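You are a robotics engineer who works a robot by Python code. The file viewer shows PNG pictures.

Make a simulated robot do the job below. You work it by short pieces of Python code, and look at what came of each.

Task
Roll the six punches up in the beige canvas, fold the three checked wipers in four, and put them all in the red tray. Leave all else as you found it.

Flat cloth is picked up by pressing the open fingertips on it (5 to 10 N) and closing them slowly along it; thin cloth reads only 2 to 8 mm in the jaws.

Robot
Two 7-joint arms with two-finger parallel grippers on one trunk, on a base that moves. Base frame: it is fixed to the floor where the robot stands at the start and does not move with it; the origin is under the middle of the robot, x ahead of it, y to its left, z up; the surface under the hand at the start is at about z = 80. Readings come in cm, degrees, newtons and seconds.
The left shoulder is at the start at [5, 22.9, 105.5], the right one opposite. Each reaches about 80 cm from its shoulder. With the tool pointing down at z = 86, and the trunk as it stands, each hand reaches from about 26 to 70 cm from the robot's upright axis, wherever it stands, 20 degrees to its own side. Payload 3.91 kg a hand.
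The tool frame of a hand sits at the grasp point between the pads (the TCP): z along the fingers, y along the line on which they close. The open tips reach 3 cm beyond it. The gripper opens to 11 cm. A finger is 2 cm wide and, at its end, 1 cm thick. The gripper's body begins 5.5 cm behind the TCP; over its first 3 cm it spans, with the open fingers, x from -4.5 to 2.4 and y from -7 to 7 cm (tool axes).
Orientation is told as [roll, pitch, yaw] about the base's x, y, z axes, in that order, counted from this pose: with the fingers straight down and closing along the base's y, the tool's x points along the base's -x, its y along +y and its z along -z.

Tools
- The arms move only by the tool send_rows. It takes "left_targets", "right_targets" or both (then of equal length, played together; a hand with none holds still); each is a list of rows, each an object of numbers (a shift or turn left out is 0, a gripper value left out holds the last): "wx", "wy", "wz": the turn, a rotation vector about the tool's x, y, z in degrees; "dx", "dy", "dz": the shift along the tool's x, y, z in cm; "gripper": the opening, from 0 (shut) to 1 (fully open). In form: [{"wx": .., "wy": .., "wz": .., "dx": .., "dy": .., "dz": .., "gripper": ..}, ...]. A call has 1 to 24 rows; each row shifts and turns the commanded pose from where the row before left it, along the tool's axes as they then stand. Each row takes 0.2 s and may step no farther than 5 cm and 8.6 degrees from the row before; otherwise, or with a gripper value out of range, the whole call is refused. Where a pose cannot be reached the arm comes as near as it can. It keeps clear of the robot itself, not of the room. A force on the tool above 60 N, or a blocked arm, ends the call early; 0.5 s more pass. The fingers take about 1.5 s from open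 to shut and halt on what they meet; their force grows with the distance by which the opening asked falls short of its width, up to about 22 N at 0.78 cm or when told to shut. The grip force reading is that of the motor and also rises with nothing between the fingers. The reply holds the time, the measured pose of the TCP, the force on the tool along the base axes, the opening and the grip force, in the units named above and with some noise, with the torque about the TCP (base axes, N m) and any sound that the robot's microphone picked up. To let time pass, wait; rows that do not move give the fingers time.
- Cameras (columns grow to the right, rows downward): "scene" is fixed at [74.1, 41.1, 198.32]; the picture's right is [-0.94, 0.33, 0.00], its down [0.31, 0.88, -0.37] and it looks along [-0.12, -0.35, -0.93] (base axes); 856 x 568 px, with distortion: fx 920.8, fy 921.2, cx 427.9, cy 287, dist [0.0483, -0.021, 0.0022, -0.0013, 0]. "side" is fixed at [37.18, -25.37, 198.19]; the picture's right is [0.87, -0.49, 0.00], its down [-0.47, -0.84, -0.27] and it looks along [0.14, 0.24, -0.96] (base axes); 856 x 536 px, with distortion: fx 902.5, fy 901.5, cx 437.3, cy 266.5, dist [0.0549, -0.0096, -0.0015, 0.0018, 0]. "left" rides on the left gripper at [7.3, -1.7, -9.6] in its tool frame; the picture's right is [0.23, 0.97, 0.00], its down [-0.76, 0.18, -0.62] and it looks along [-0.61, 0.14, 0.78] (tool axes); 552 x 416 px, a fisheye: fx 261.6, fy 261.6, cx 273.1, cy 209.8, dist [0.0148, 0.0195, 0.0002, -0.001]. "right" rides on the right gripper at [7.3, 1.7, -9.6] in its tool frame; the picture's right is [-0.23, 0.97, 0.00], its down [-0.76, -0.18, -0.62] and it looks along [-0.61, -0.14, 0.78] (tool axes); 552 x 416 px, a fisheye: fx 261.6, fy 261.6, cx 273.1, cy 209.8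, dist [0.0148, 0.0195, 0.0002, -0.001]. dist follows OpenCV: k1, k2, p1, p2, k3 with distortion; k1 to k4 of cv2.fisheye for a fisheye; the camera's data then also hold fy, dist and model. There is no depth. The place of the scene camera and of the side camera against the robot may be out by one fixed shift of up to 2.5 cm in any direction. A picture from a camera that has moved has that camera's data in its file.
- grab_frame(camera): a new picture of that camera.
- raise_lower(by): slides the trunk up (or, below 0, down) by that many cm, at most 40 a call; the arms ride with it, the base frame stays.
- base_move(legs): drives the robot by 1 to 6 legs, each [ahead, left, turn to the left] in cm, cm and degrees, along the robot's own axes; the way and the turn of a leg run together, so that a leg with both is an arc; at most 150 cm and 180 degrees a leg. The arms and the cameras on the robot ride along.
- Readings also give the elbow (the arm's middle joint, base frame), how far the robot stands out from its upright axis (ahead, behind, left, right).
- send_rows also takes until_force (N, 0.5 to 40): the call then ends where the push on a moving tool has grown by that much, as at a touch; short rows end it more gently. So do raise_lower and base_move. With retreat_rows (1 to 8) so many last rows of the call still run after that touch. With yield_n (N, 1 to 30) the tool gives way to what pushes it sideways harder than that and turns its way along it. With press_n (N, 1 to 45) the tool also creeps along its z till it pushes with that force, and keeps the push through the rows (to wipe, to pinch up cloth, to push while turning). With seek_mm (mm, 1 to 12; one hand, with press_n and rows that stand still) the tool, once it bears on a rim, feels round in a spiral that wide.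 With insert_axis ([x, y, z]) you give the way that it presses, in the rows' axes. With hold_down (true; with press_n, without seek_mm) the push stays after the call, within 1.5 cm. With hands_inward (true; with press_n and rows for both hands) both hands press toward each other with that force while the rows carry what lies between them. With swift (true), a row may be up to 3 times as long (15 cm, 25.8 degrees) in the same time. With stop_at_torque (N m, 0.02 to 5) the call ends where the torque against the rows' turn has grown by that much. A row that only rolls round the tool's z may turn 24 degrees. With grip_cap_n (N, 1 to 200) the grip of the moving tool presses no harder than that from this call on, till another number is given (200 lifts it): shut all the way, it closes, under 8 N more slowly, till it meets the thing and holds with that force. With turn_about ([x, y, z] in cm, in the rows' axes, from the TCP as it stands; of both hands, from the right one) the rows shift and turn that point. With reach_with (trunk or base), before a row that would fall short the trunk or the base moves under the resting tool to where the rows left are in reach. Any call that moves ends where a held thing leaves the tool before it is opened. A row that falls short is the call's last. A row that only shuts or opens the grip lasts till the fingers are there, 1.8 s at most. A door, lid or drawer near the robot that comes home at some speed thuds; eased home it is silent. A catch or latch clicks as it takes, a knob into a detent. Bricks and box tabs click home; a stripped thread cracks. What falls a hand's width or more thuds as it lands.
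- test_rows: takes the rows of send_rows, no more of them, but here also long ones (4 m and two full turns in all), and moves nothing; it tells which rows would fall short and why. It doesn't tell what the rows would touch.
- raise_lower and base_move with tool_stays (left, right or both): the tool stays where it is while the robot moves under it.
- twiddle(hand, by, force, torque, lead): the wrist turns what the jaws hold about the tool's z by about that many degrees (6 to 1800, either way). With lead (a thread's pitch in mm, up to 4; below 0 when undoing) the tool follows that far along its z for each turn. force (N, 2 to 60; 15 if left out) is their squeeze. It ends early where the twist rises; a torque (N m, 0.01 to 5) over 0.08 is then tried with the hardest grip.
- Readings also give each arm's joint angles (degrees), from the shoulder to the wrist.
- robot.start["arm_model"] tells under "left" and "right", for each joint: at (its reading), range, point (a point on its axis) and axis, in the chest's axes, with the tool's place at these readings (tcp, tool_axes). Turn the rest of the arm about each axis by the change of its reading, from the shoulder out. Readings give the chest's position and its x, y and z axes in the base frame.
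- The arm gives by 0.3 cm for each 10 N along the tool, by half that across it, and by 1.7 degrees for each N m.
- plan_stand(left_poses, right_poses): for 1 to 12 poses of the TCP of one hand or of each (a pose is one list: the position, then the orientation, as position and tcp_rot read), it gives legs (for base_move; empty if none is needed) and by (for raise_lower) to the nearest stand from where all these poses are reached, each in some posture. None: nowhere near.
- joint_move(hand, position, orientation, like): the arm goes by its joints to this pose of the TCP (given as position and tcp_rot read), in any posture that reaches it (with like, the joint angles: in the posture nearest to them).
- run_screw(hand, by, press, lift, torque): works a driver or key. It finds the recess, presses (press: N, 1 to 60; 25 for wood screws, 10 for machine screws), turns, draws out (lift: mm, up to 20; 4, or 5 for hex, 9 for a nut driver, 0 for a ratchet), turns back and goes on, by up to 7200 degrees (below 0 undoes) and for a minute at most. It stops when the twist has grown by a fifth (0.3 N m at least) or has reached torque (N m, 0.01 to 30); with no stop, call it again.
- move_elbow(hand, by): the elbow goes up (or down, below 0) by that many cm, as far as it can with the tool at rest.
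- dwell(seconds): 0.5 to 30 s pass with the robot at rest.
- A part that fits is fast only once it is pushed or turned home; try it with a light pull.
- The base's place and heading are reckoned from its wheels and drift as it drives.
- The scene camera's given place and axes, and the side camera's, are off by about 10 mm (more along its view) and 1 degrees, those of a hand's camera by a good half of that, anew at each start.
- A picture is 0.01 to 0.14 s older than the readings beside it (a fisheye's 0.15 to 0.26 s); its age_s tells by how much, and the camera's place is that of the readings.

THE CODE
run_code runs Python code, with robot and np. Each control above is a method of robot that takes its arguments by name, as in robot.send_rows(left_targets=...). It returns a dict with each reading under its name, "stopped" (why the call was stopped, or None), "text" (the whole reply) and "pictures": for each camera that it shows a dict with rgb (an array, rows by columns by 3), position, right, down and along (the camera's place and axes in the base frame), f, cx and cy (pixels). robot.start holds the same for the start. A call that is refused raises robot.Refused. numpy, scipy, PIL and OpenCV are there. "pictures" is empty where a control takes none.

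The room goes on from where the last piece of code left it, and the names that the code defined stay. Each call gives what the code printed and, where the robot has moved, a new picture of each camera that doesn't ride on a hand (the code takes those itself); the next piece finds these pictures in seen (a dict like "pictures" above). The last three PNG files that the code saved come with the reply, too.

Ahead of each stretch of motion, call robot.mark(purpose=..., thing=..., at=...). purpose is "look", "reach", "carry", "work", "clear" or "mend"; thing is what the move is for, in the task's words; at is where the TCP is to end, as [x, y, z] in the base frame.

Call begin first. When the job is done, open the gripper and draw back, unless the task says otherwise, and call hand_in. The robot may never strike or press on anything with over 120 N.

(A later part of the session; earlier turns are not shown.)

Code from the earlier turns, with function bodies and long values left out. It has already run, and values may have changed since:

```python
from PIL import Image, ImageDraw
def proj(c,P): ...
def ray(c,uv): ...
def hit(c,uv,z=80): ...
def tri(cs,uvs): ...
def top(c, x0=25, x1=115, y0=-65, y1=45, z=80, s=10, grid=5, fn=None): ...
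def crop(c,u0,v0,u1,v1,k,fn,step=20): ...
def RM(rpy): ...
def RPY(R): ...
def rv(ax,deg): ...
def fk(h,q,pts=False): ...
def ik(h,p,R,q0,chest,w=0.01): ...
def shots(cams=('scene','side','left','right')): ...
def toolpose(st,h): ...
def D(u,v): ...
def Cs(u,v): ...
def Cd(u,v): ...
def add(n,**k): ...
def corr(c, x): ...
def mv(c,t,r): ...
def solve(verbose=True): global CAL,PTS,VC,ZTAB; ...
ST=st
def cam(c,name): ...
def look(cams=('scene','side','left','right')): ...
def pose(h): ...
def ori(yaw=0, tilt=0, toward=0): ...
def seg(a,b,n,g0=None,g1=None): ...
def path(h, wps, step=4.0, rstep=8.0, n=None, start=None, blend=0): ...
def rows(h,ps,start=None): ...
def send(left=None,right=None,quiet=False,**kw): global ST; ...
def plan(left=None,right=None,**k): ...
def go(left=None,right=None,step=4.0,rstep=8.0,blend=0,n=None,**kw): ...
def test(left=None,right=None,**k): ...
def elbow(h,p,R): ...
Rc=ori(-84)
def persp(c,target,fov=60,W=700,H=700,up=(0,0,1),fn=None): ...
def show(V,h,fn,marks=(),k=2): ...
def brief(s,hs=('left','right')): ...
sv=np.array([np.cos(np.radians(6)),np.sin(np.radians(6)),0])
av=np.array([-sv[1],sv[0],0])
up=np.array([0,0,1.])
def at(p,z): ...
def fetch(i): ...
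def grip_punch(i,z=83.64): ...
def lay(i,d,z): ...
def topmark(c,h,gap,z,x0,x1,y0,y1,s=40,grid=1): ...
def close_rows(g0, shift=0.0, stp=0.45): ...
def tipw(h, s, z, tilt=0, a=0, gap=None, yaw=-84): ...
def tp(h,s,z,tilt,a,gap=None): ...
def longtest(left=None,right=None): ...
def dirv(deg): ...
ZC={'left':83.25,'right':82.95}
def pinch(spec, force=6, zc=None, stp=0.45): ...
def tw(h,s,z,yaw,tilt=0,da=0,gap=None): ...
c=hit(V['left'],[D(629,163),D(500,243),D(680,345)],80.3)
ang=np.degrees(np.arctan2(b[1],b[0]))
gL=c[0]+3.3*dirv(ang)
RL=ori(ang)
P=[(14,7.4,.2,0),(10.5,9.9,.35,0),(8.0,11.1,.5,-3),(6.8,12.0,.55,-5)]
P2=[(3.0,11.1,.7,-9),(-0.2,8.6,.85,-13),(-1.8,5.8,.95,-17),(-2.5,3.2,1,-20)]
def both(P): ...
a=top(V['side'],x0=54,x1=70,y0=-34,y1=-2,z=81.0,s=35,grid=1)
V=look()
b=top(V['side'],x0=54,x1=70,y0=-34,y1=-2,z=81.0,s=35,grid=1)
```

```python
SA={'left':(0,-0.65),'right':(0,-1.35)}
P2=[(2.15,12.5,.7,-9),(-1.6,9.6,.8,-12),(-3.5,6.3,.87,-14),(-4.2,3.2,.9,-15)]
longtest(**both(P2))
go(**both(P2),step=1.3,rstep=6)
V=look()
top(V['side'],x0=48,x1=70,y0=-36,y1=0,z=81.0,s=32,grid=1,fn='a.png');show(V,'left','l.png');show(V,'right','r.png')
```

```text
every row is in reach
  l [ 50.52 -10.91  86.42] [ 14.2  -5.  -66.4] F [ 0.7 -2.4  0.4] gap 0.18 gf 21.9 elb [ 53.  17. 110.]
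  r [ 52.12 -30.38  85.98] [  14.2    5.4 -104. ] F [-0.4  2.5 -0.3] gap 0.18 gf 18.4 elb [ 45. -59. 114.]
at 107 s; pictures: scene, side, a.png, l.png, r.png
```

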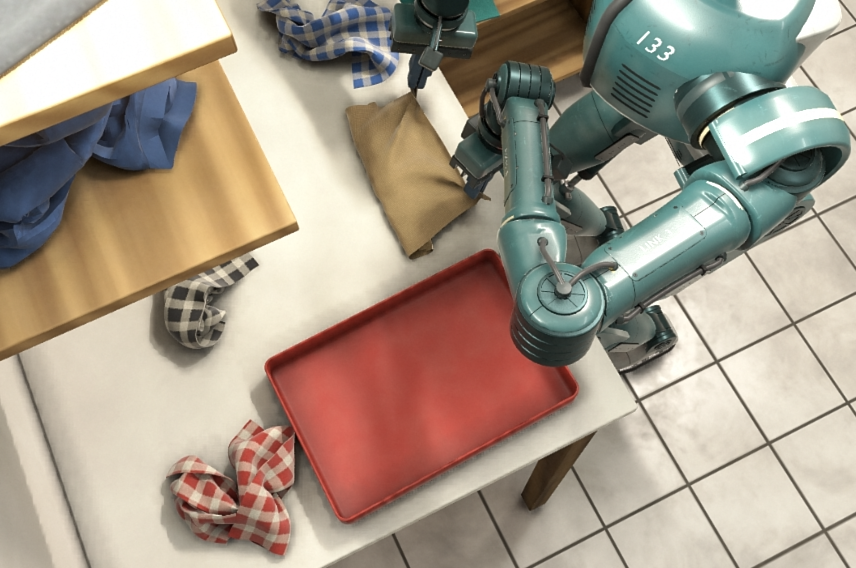

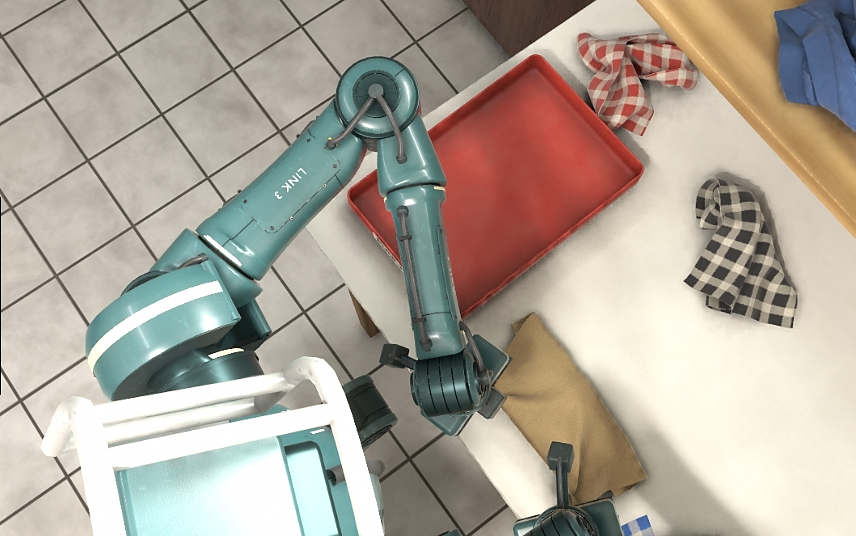

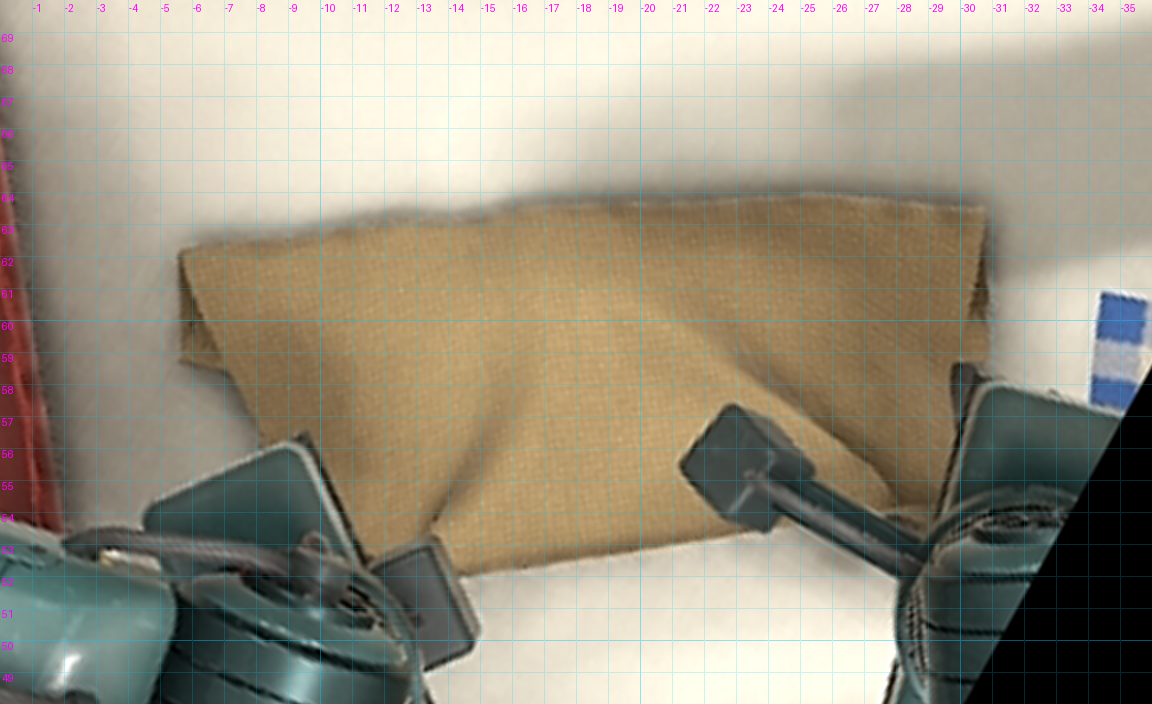

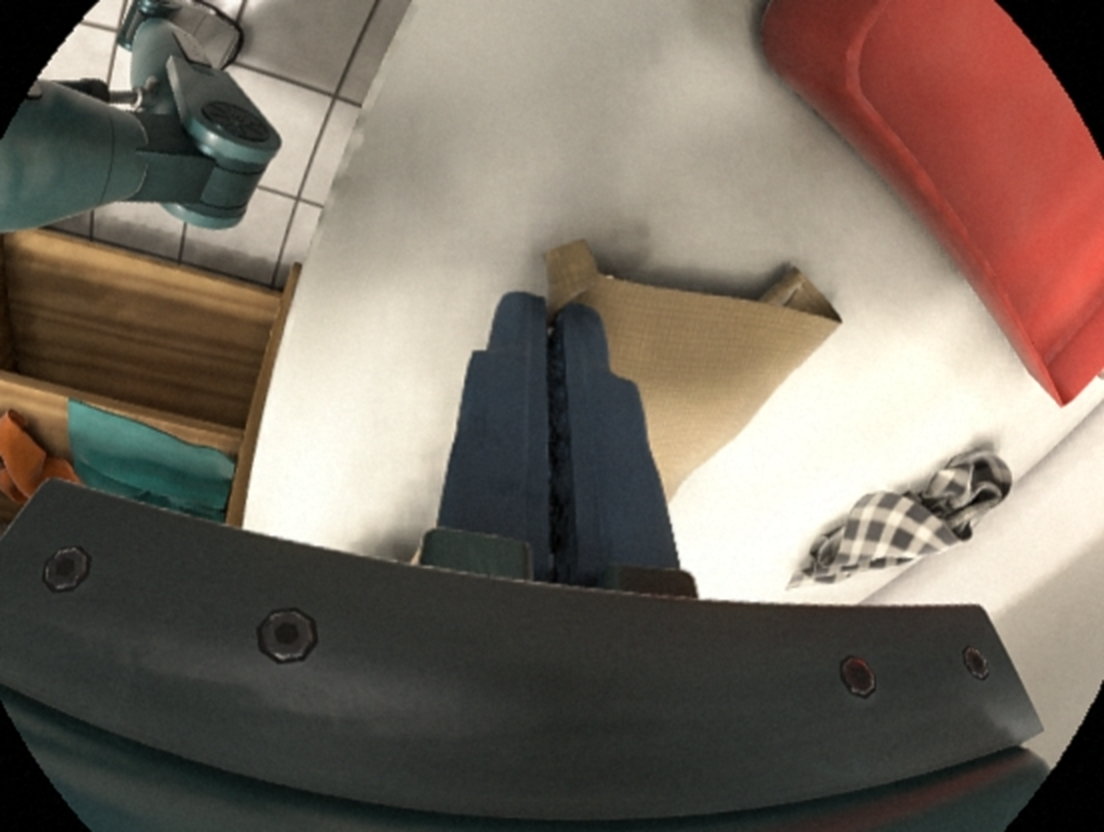

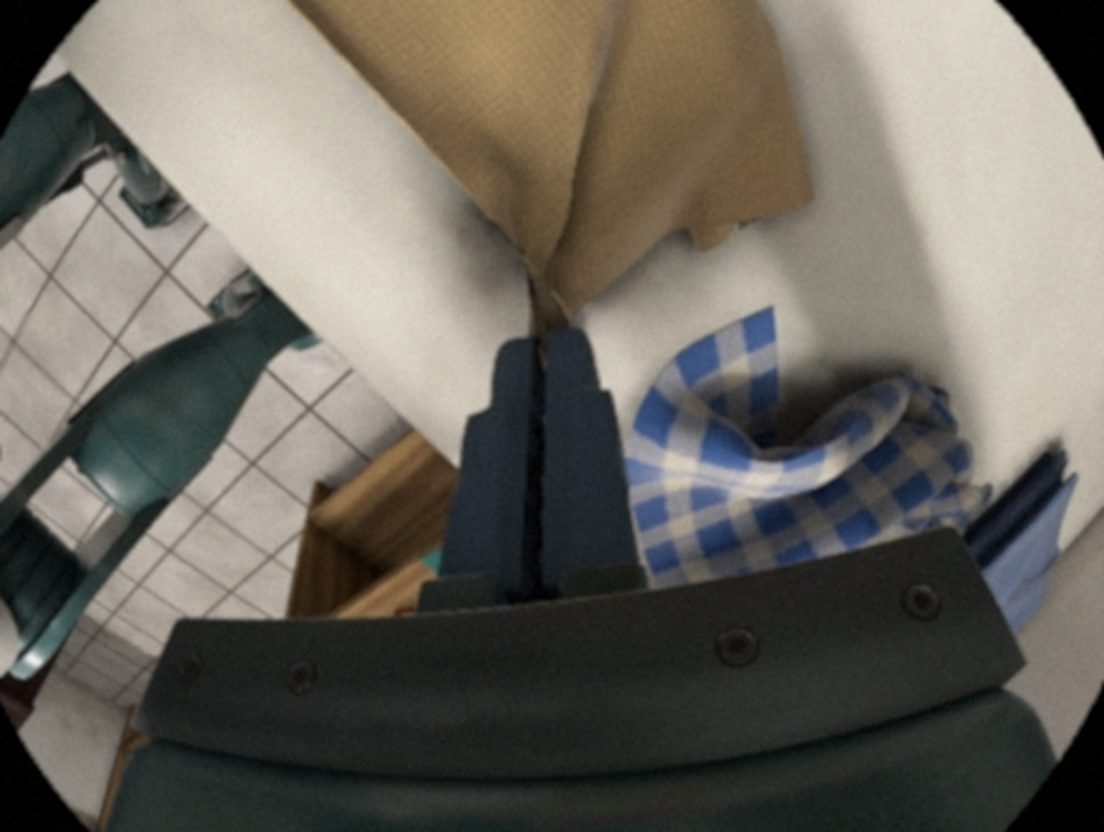

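```python
SA={'left':(0,-0.85),'right':(0,-1.15)}
go(**both([(-3.9,1.7,.9,-15)]),step=0.8,quiet=True)
robot.mark(purpose='clear',thing='beige canvas',at=list(tw('left',-4,7,-70)[0]))
send(left=[{'gripper':3/11}],right=[{'gripper':3/11}],quiet=True)
pl,Rl=pose('left');pr,Rr=pose('right')
go(left=[(pl+2.5*up-0.7*sv+0.7*av,Rl),(pl+7*up+1.5*sv+2*av,ori(-80),7)],right=[(pr+2.5*up-0.7*sv-0.7*av,Rr),(np.array([55,-41,96]),ori(-84),5)],step=2.5,blend=0.5)
V=look()
top(V['side'],x0=48,x1=70,y0=-36,y1=0,z=81.0,s=32,grid=1,fn='a.png');show(V,'left','l.png');crop(V['scene'],320,70,520,280,5,'b.png');
```

```text
l [52.24 -8.8  91.92] [ -0.3   0.  -80.1] F [-0.1  0.1  0.2] gap 6.99 gf 0.0 elb [ 52.  21. 111.]
  r [ 54.97 -41.05  96.09] [  0.    0.5 -83.9] F [0.2 0.3 0.1] gap 5.0 gf 0.0 elb [ 36. -65. 114.]
at 110 s; pictures: scene, side, a.png, l.png, b.png
```

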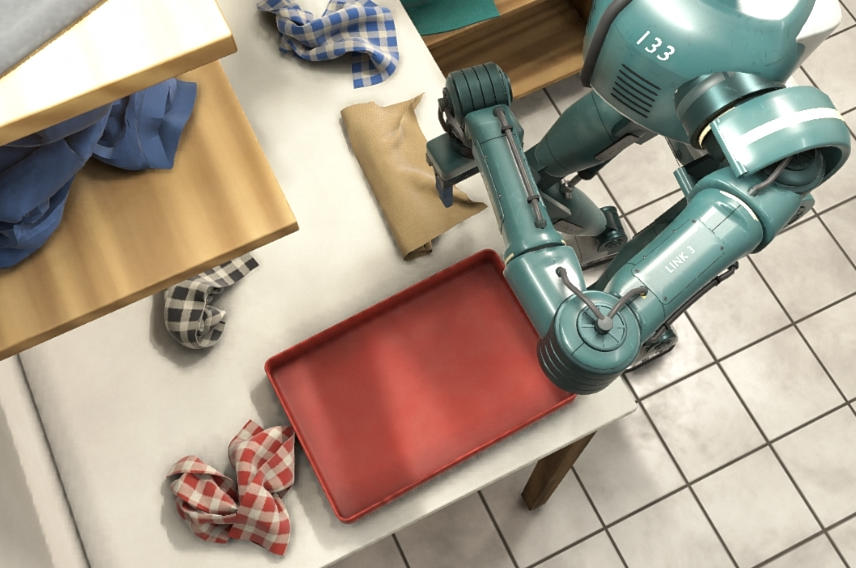

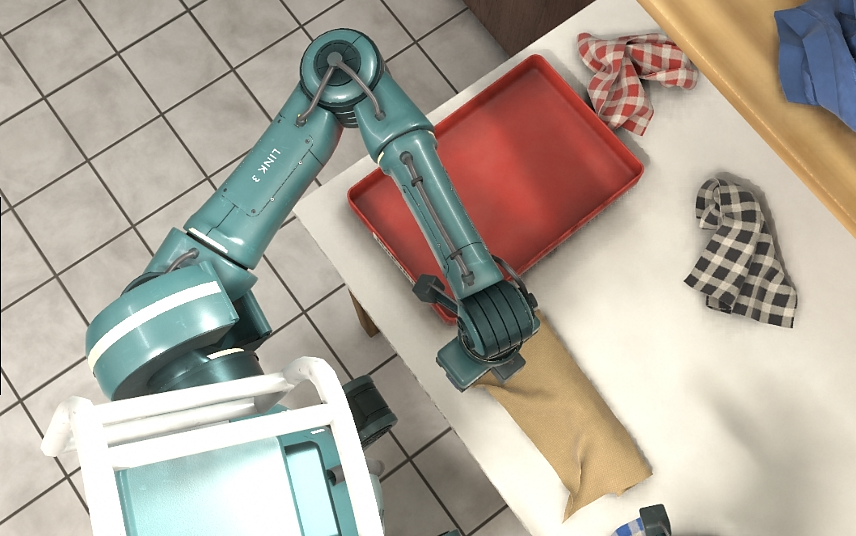

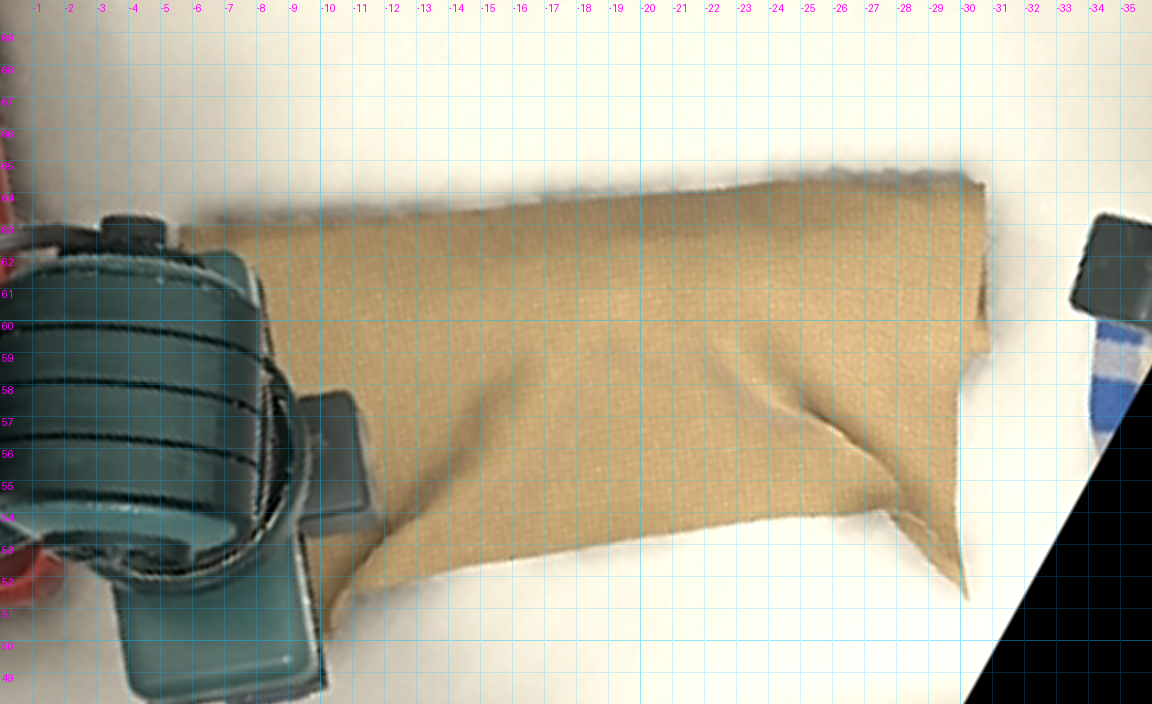

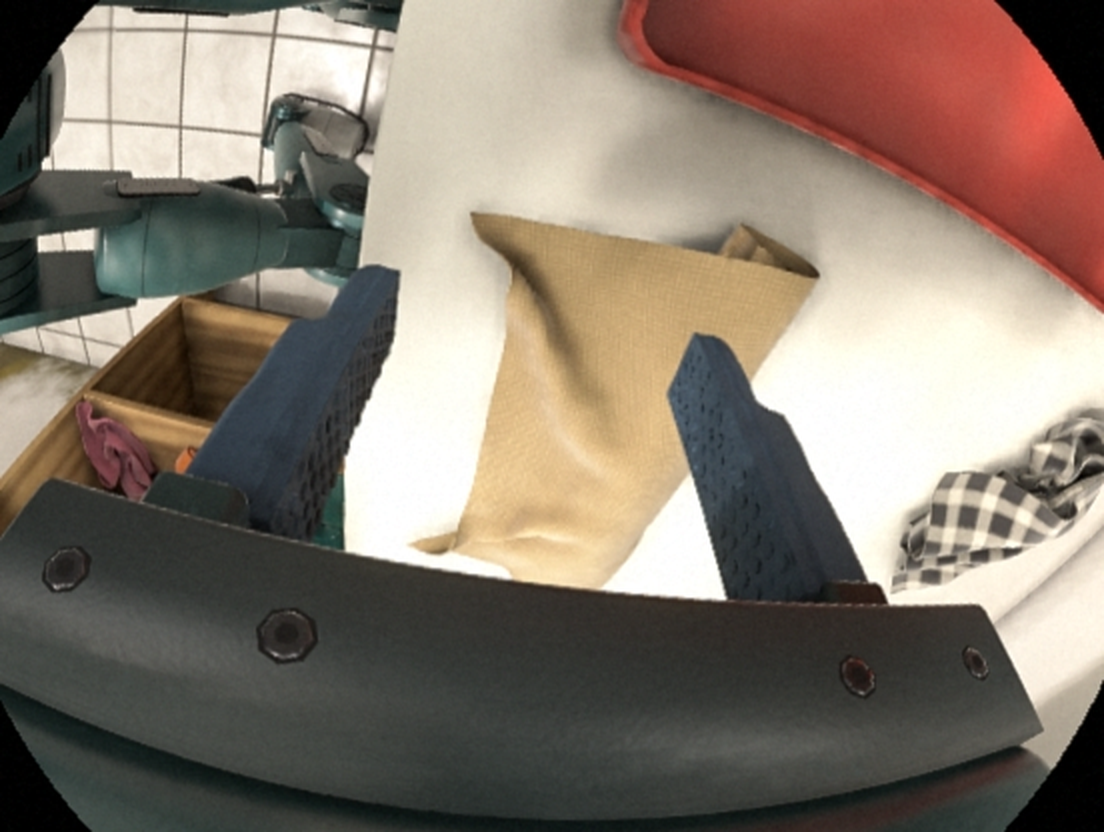

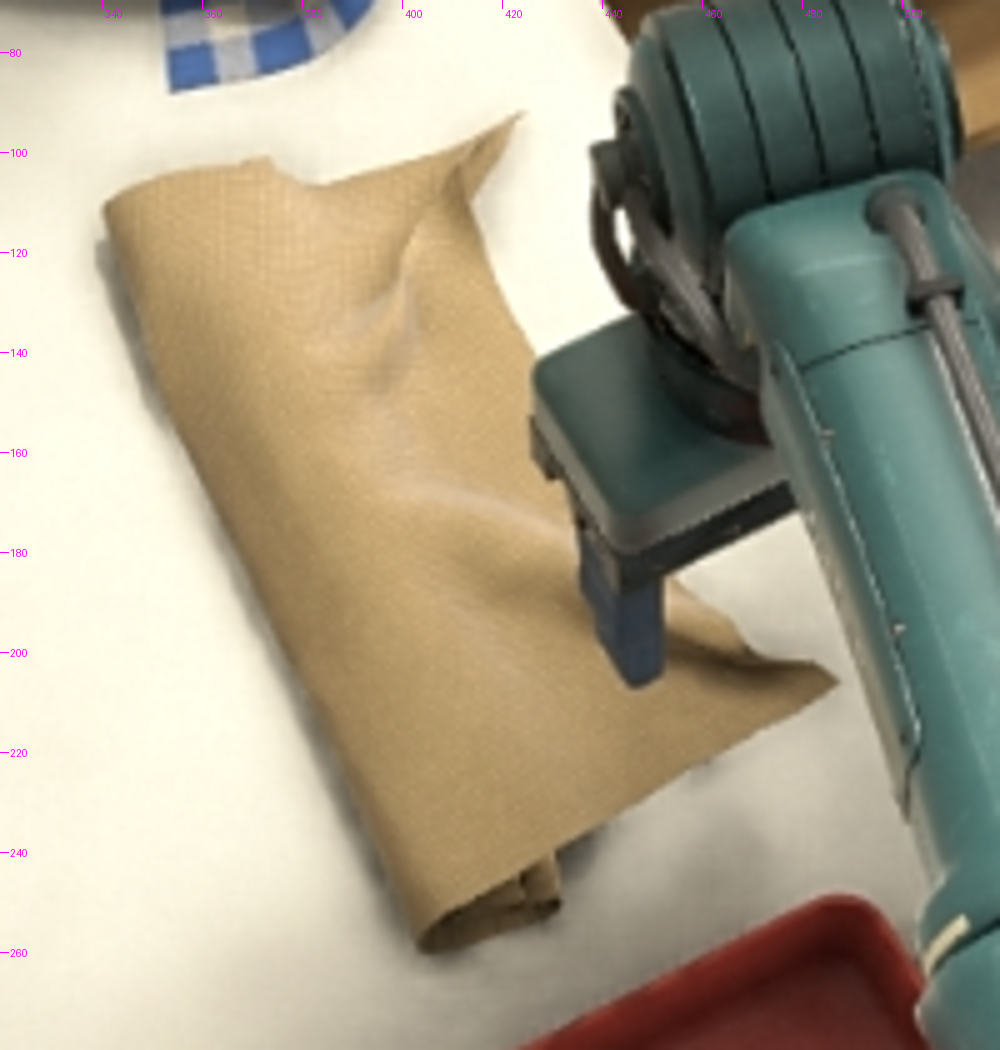

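```python
for n,a,b in (('nl',(578,396),(348,197)),('nr',(491,250),(452,323)),('fr',(265.5,367),(643,171)),('fl',(345,521),(538,55.5))):
    print(n,tri([V['scene'],V['side']],[a,b]))
top(V['scene'],x0=44,x1=92,y0=-8,y1=32,z=83.3,s=22,grid=2,fn='a.png')
G=np.array([61.45,-21.0,0])
robot.mark(purpose='reach',thing='the canvas roll',at=list(at(G,83.55)))
go(left=[(at(G,88),Rc,8.2)],step=3)
V=look()
Image.fromarray(topmark(V['left'],'left',8.2,81.0,50,70,-32,-8,s=35)).save('b.png');show(V,'left','l.png')
```

```text
nl (array([48.12, 20.45, 81.76]), [0.15280457050305463, 0.15280457050306231])
nr (array([51.68, -1.97, 82.62]), [0.1189845410042618, 0.11898454100427727])
fr (array([84.9 ,  3.74, 82.49]), [0.06920464936610994, 0.06920464936610457])
fl (array([81.04, 25.64, 83.2 ]), [0.3392681898658935, 0.33926818986590557])
  l [ 61.46 -20.94  87.84] [  0.1   0.5 -83.7] F [-0.4  0.2  0.2] gap 8.21 gf 0.1 elb [ 55.   8. 108.]
at 112 s; pictures: scene, side, a.png, b.png, l.png
```

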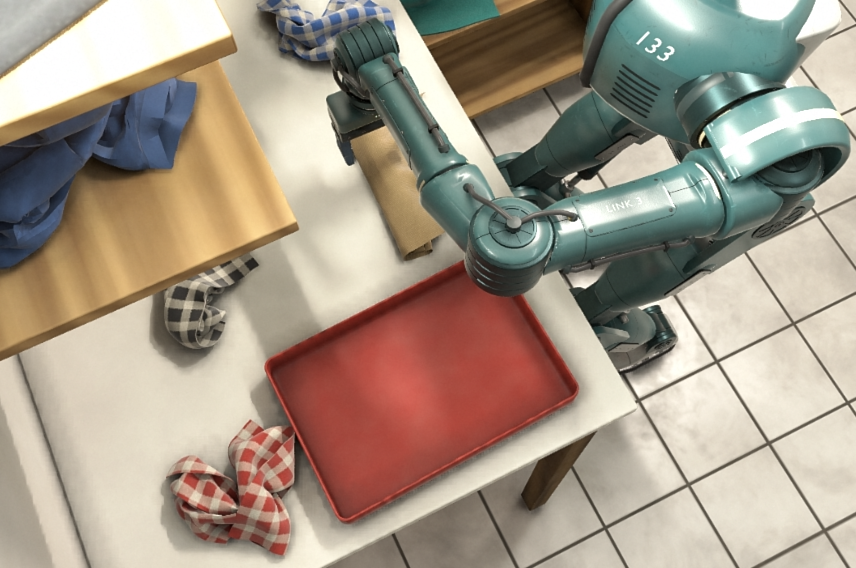

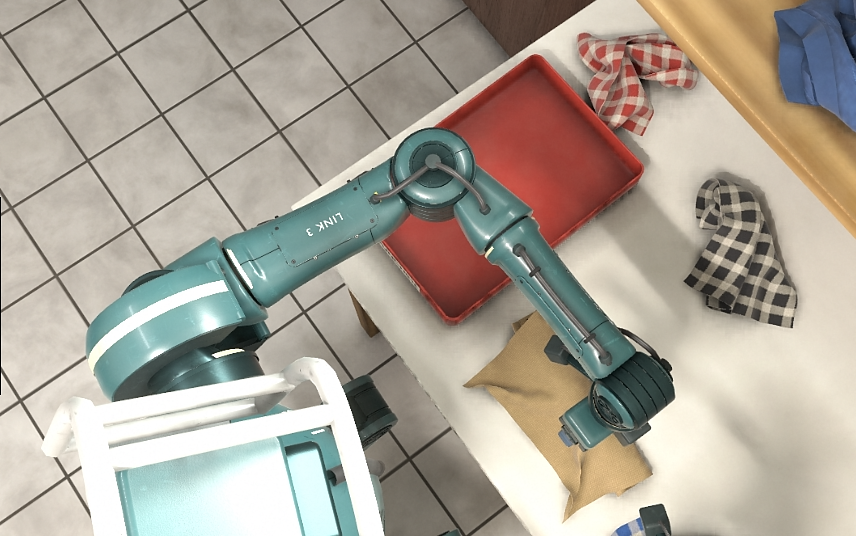

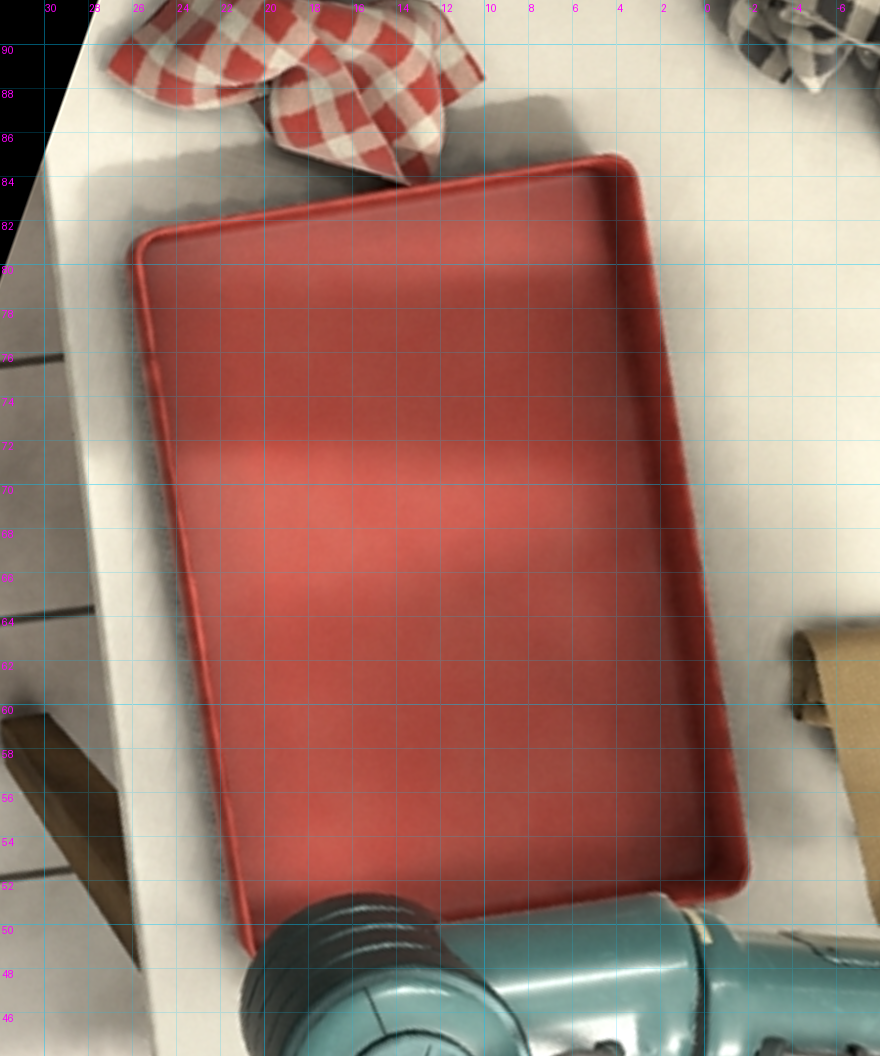

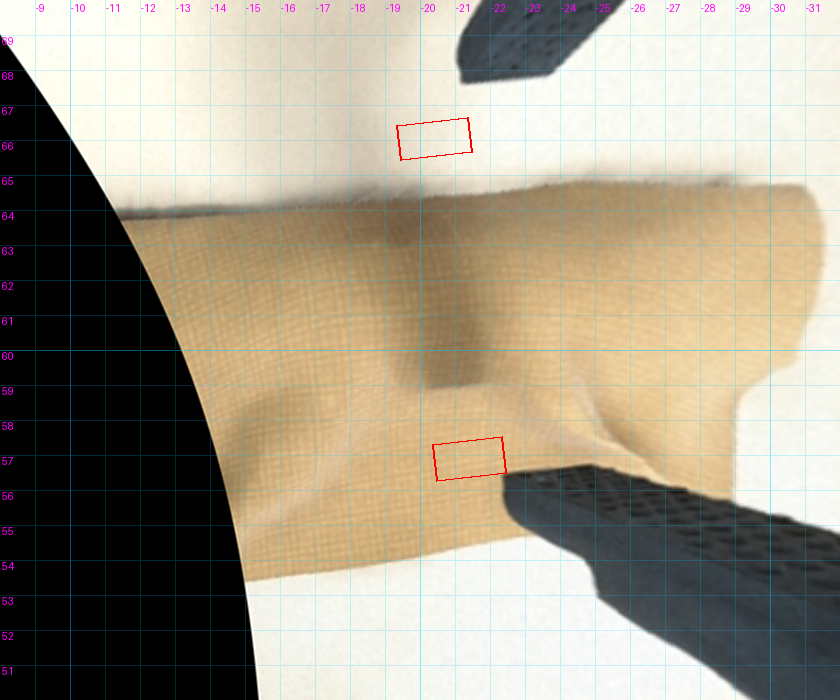

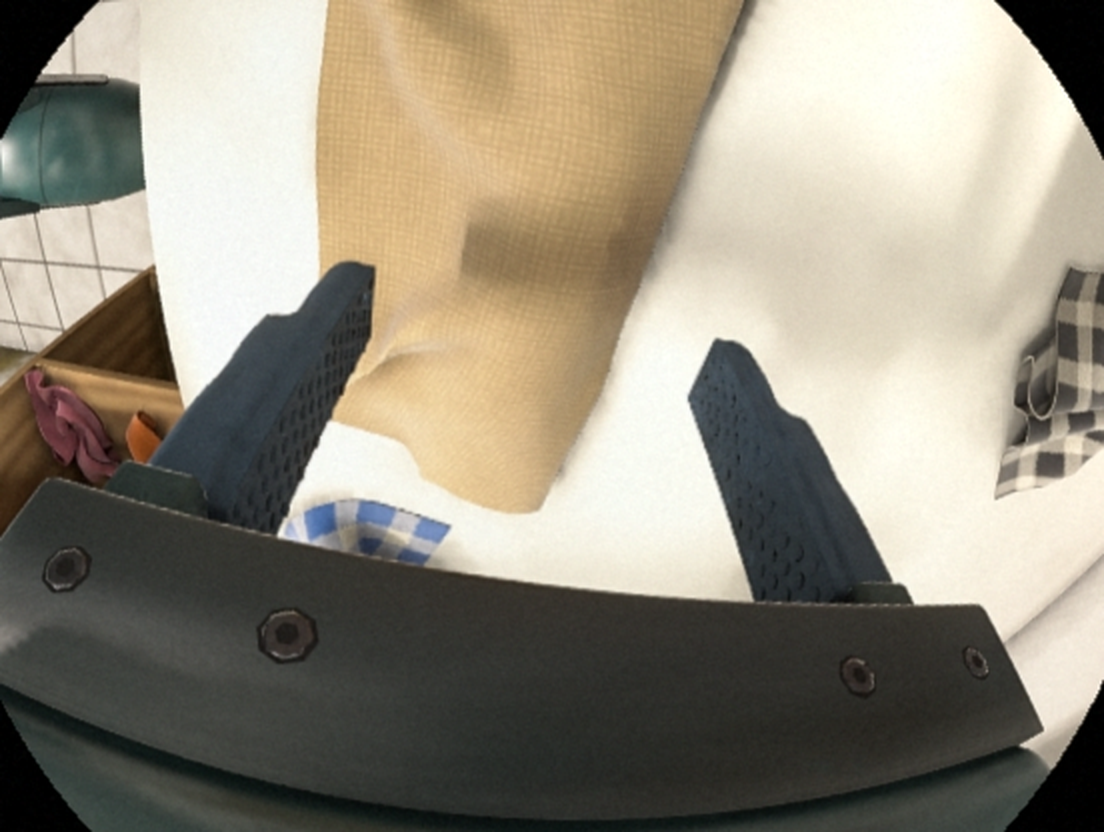

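```python
go(left=[(at(G,83.5),Rc)],step=1.0,until_force=3)
r=[{'gripper':g/11} for g in np.arange(7.7,3.4,-0.5)]+[{'gripper':0.0}]
send(left=r)
V=look();show(V,'left','l.png')
```

```text
l [ 61.47 -21.03  83.55] [  0.    0.  -84.1] F [-0.1 -0.1  0.2] gap 8.21 gf 0.0 elb [ 55.   8. 106.]
  l [ 61.51 -21.03  83.52] [  0.1   0.1 -84.1] F [ 0.5 -0.3  0.2] gap 4.81 gf 20.1 elb [ 55.   8. 106.]
at 117 s; pictures: scene, side, l.png
```

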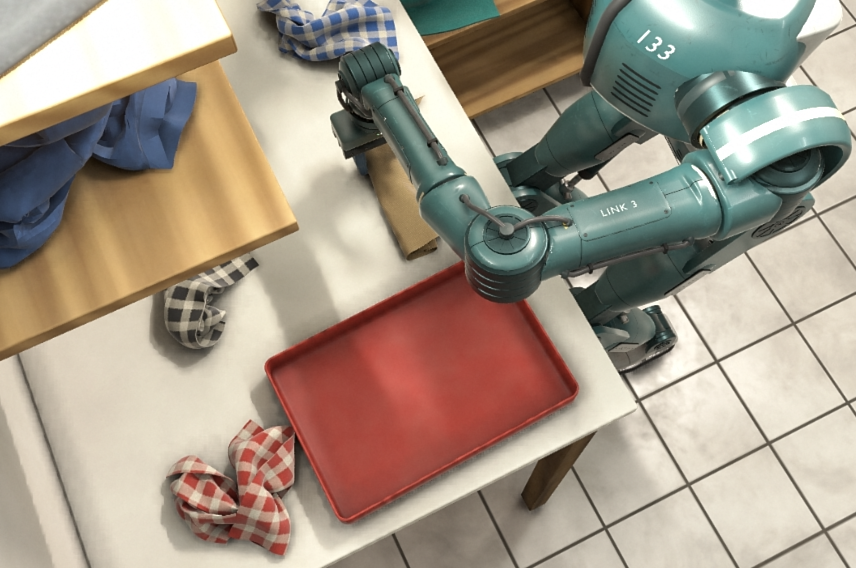

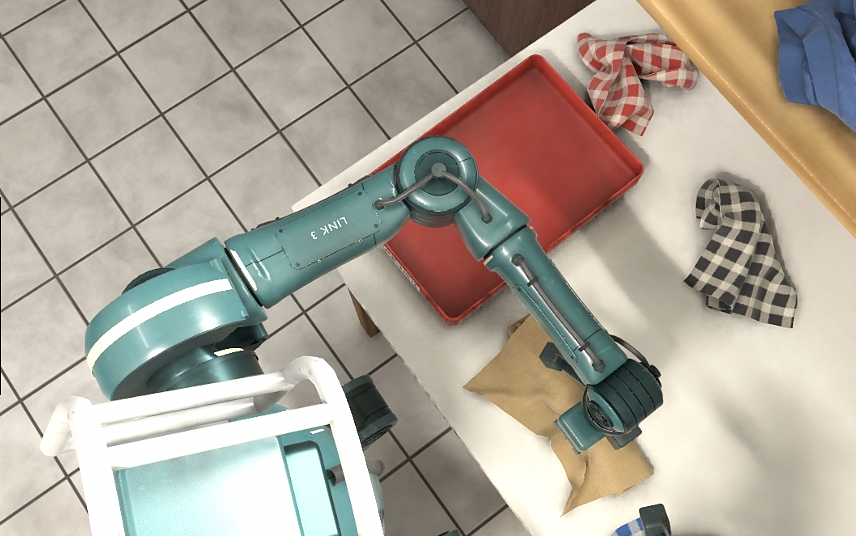

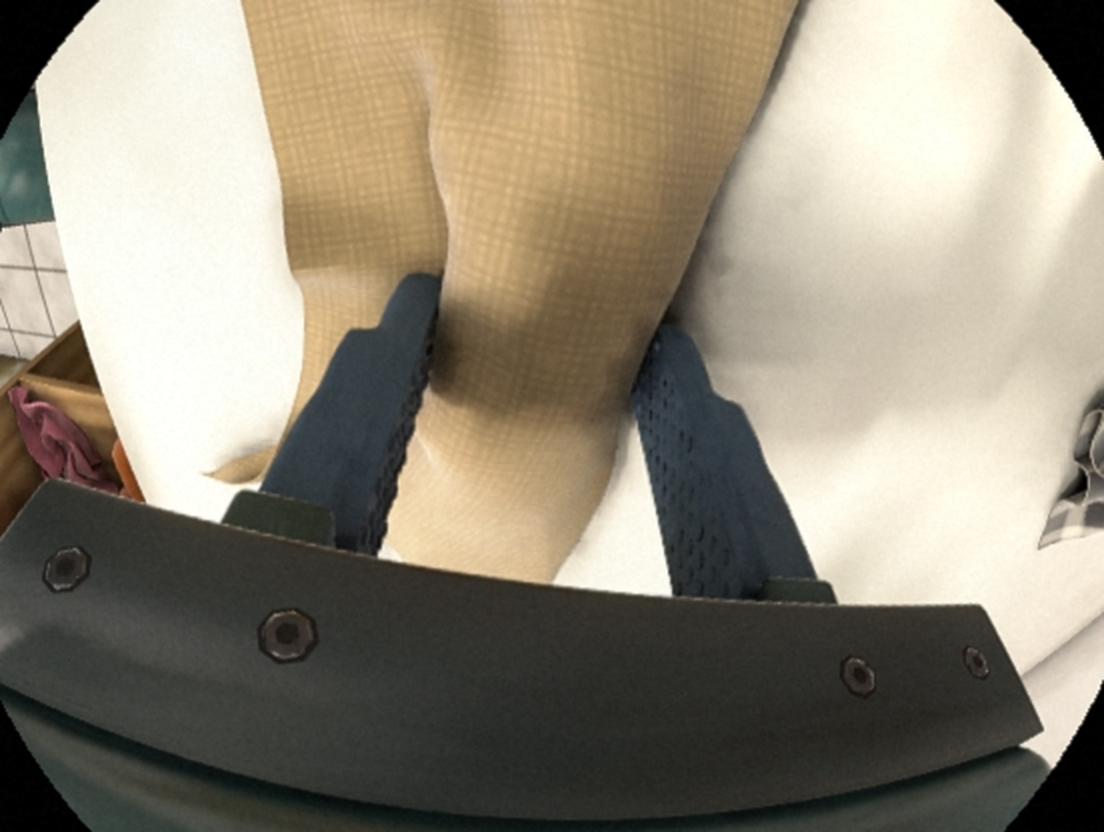

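```python
tu=dirv(9.3);tv=dirv(99.3);TC=np.array([66.5,12.0,0])
robot.mark(purpose='carry',thing='the canvas roll into the red tray',at=list(at(TC-2.1*tu+6.3*tv,84)))
p,_=pose('left')
go(left=[(at(p,86),Rc)],step=0.7)
if ST['left_finger_gap']>3 and ST['left_force'][2]<-3.5:
    go(left=[(at(p,93),Rc)],step=1.5)
V=look();show(V,'left','l.png');crop(V['scene'],300,50,520,280,4.5,'b.png');crop(V['side'],440,280,700,536,4,'c.png');
```

```text
l [ 61.52 -21.    86.  ] [ -0.1  -0.4 -84.1] F [ 0.5 -0.3  0.3] gap 1.37 gf 20.9 elb [ 55.   8. 107.]
at 119 s; pictures: scene, side, l.png, b.png, c.png
```

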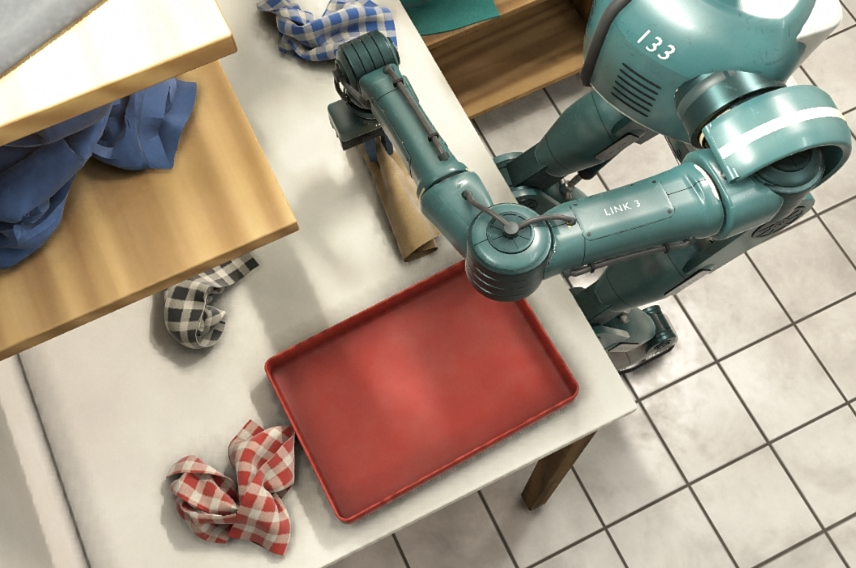

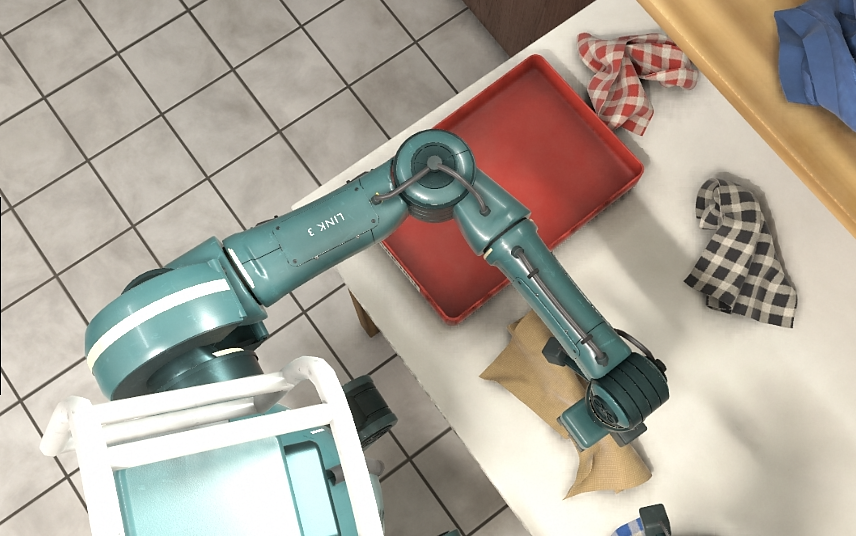

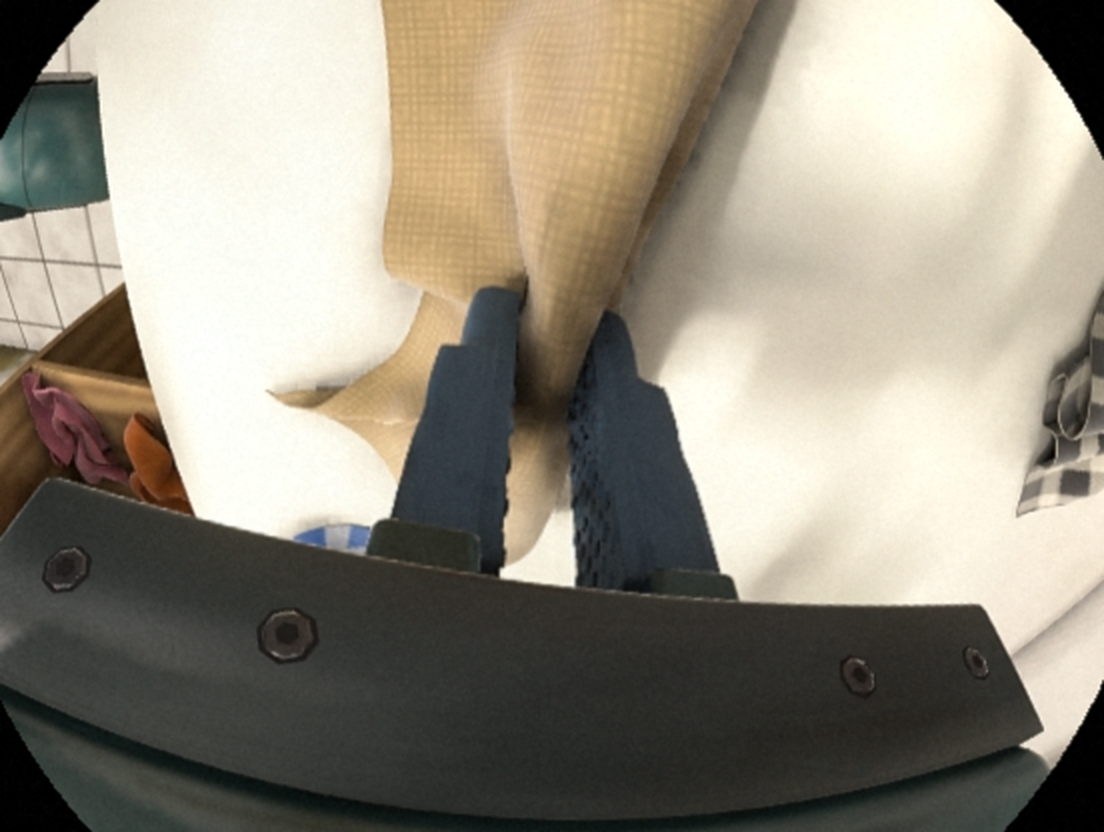

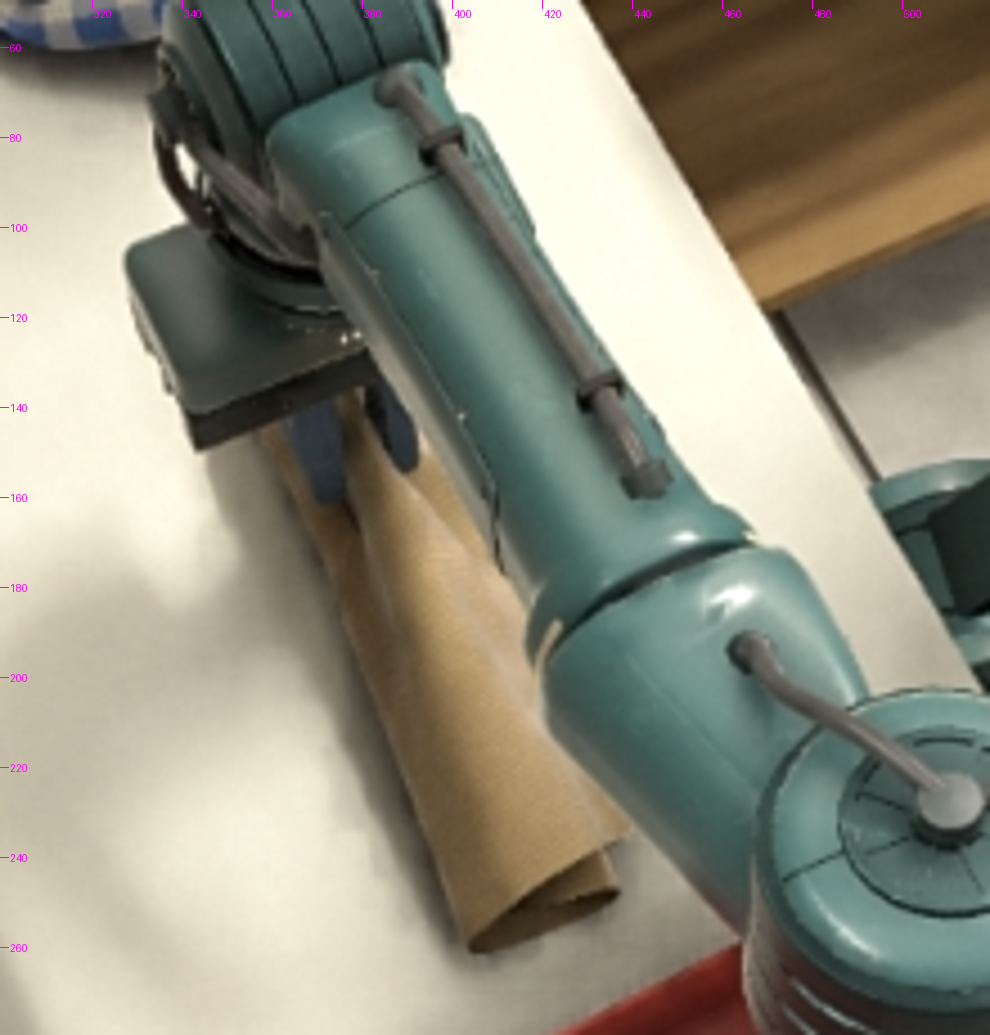

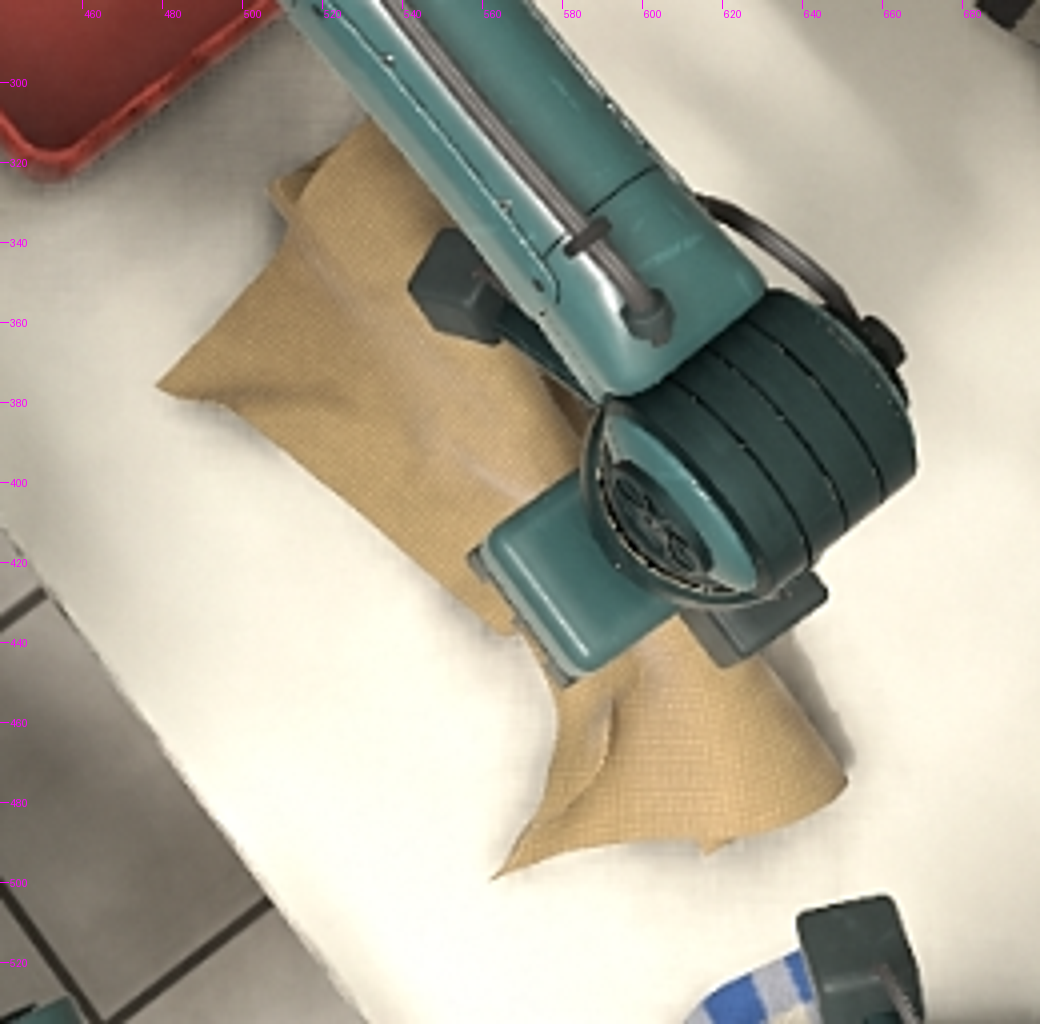

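```python
go(left=[(at(p,88),Rc)],step=0.4)
send(left=[{}]*3);print(ST.get('left_mean force'),ST['left_torque'])
V=look();show(V,'left','l.png');crop(V['scene'],300,50,520,280,4.5,'b.png');crop(V['side'],440,280,700,536,4,'c.png');
```

```text
l [ 61.54 -21.07  88.02] [  0.1  -0.1 -84.1] F [ 0.3 -0.2 -5.2] gap 1.33 gf 21.8 elb [ 55.   8. 108.]
  l [ 61.54 -21.07  87.98] [  0.   -0.1 -84.1] F [ 0.2 -0.1 -5.2] gap 1.33 gf 22.5 elb [ 55.   8. 108.]
[0.2, -0.05, -5.28] [-0.03, 0.02, 0.01]
at 121 s; pictures: scene, side, l.png, b.png, c.png
```

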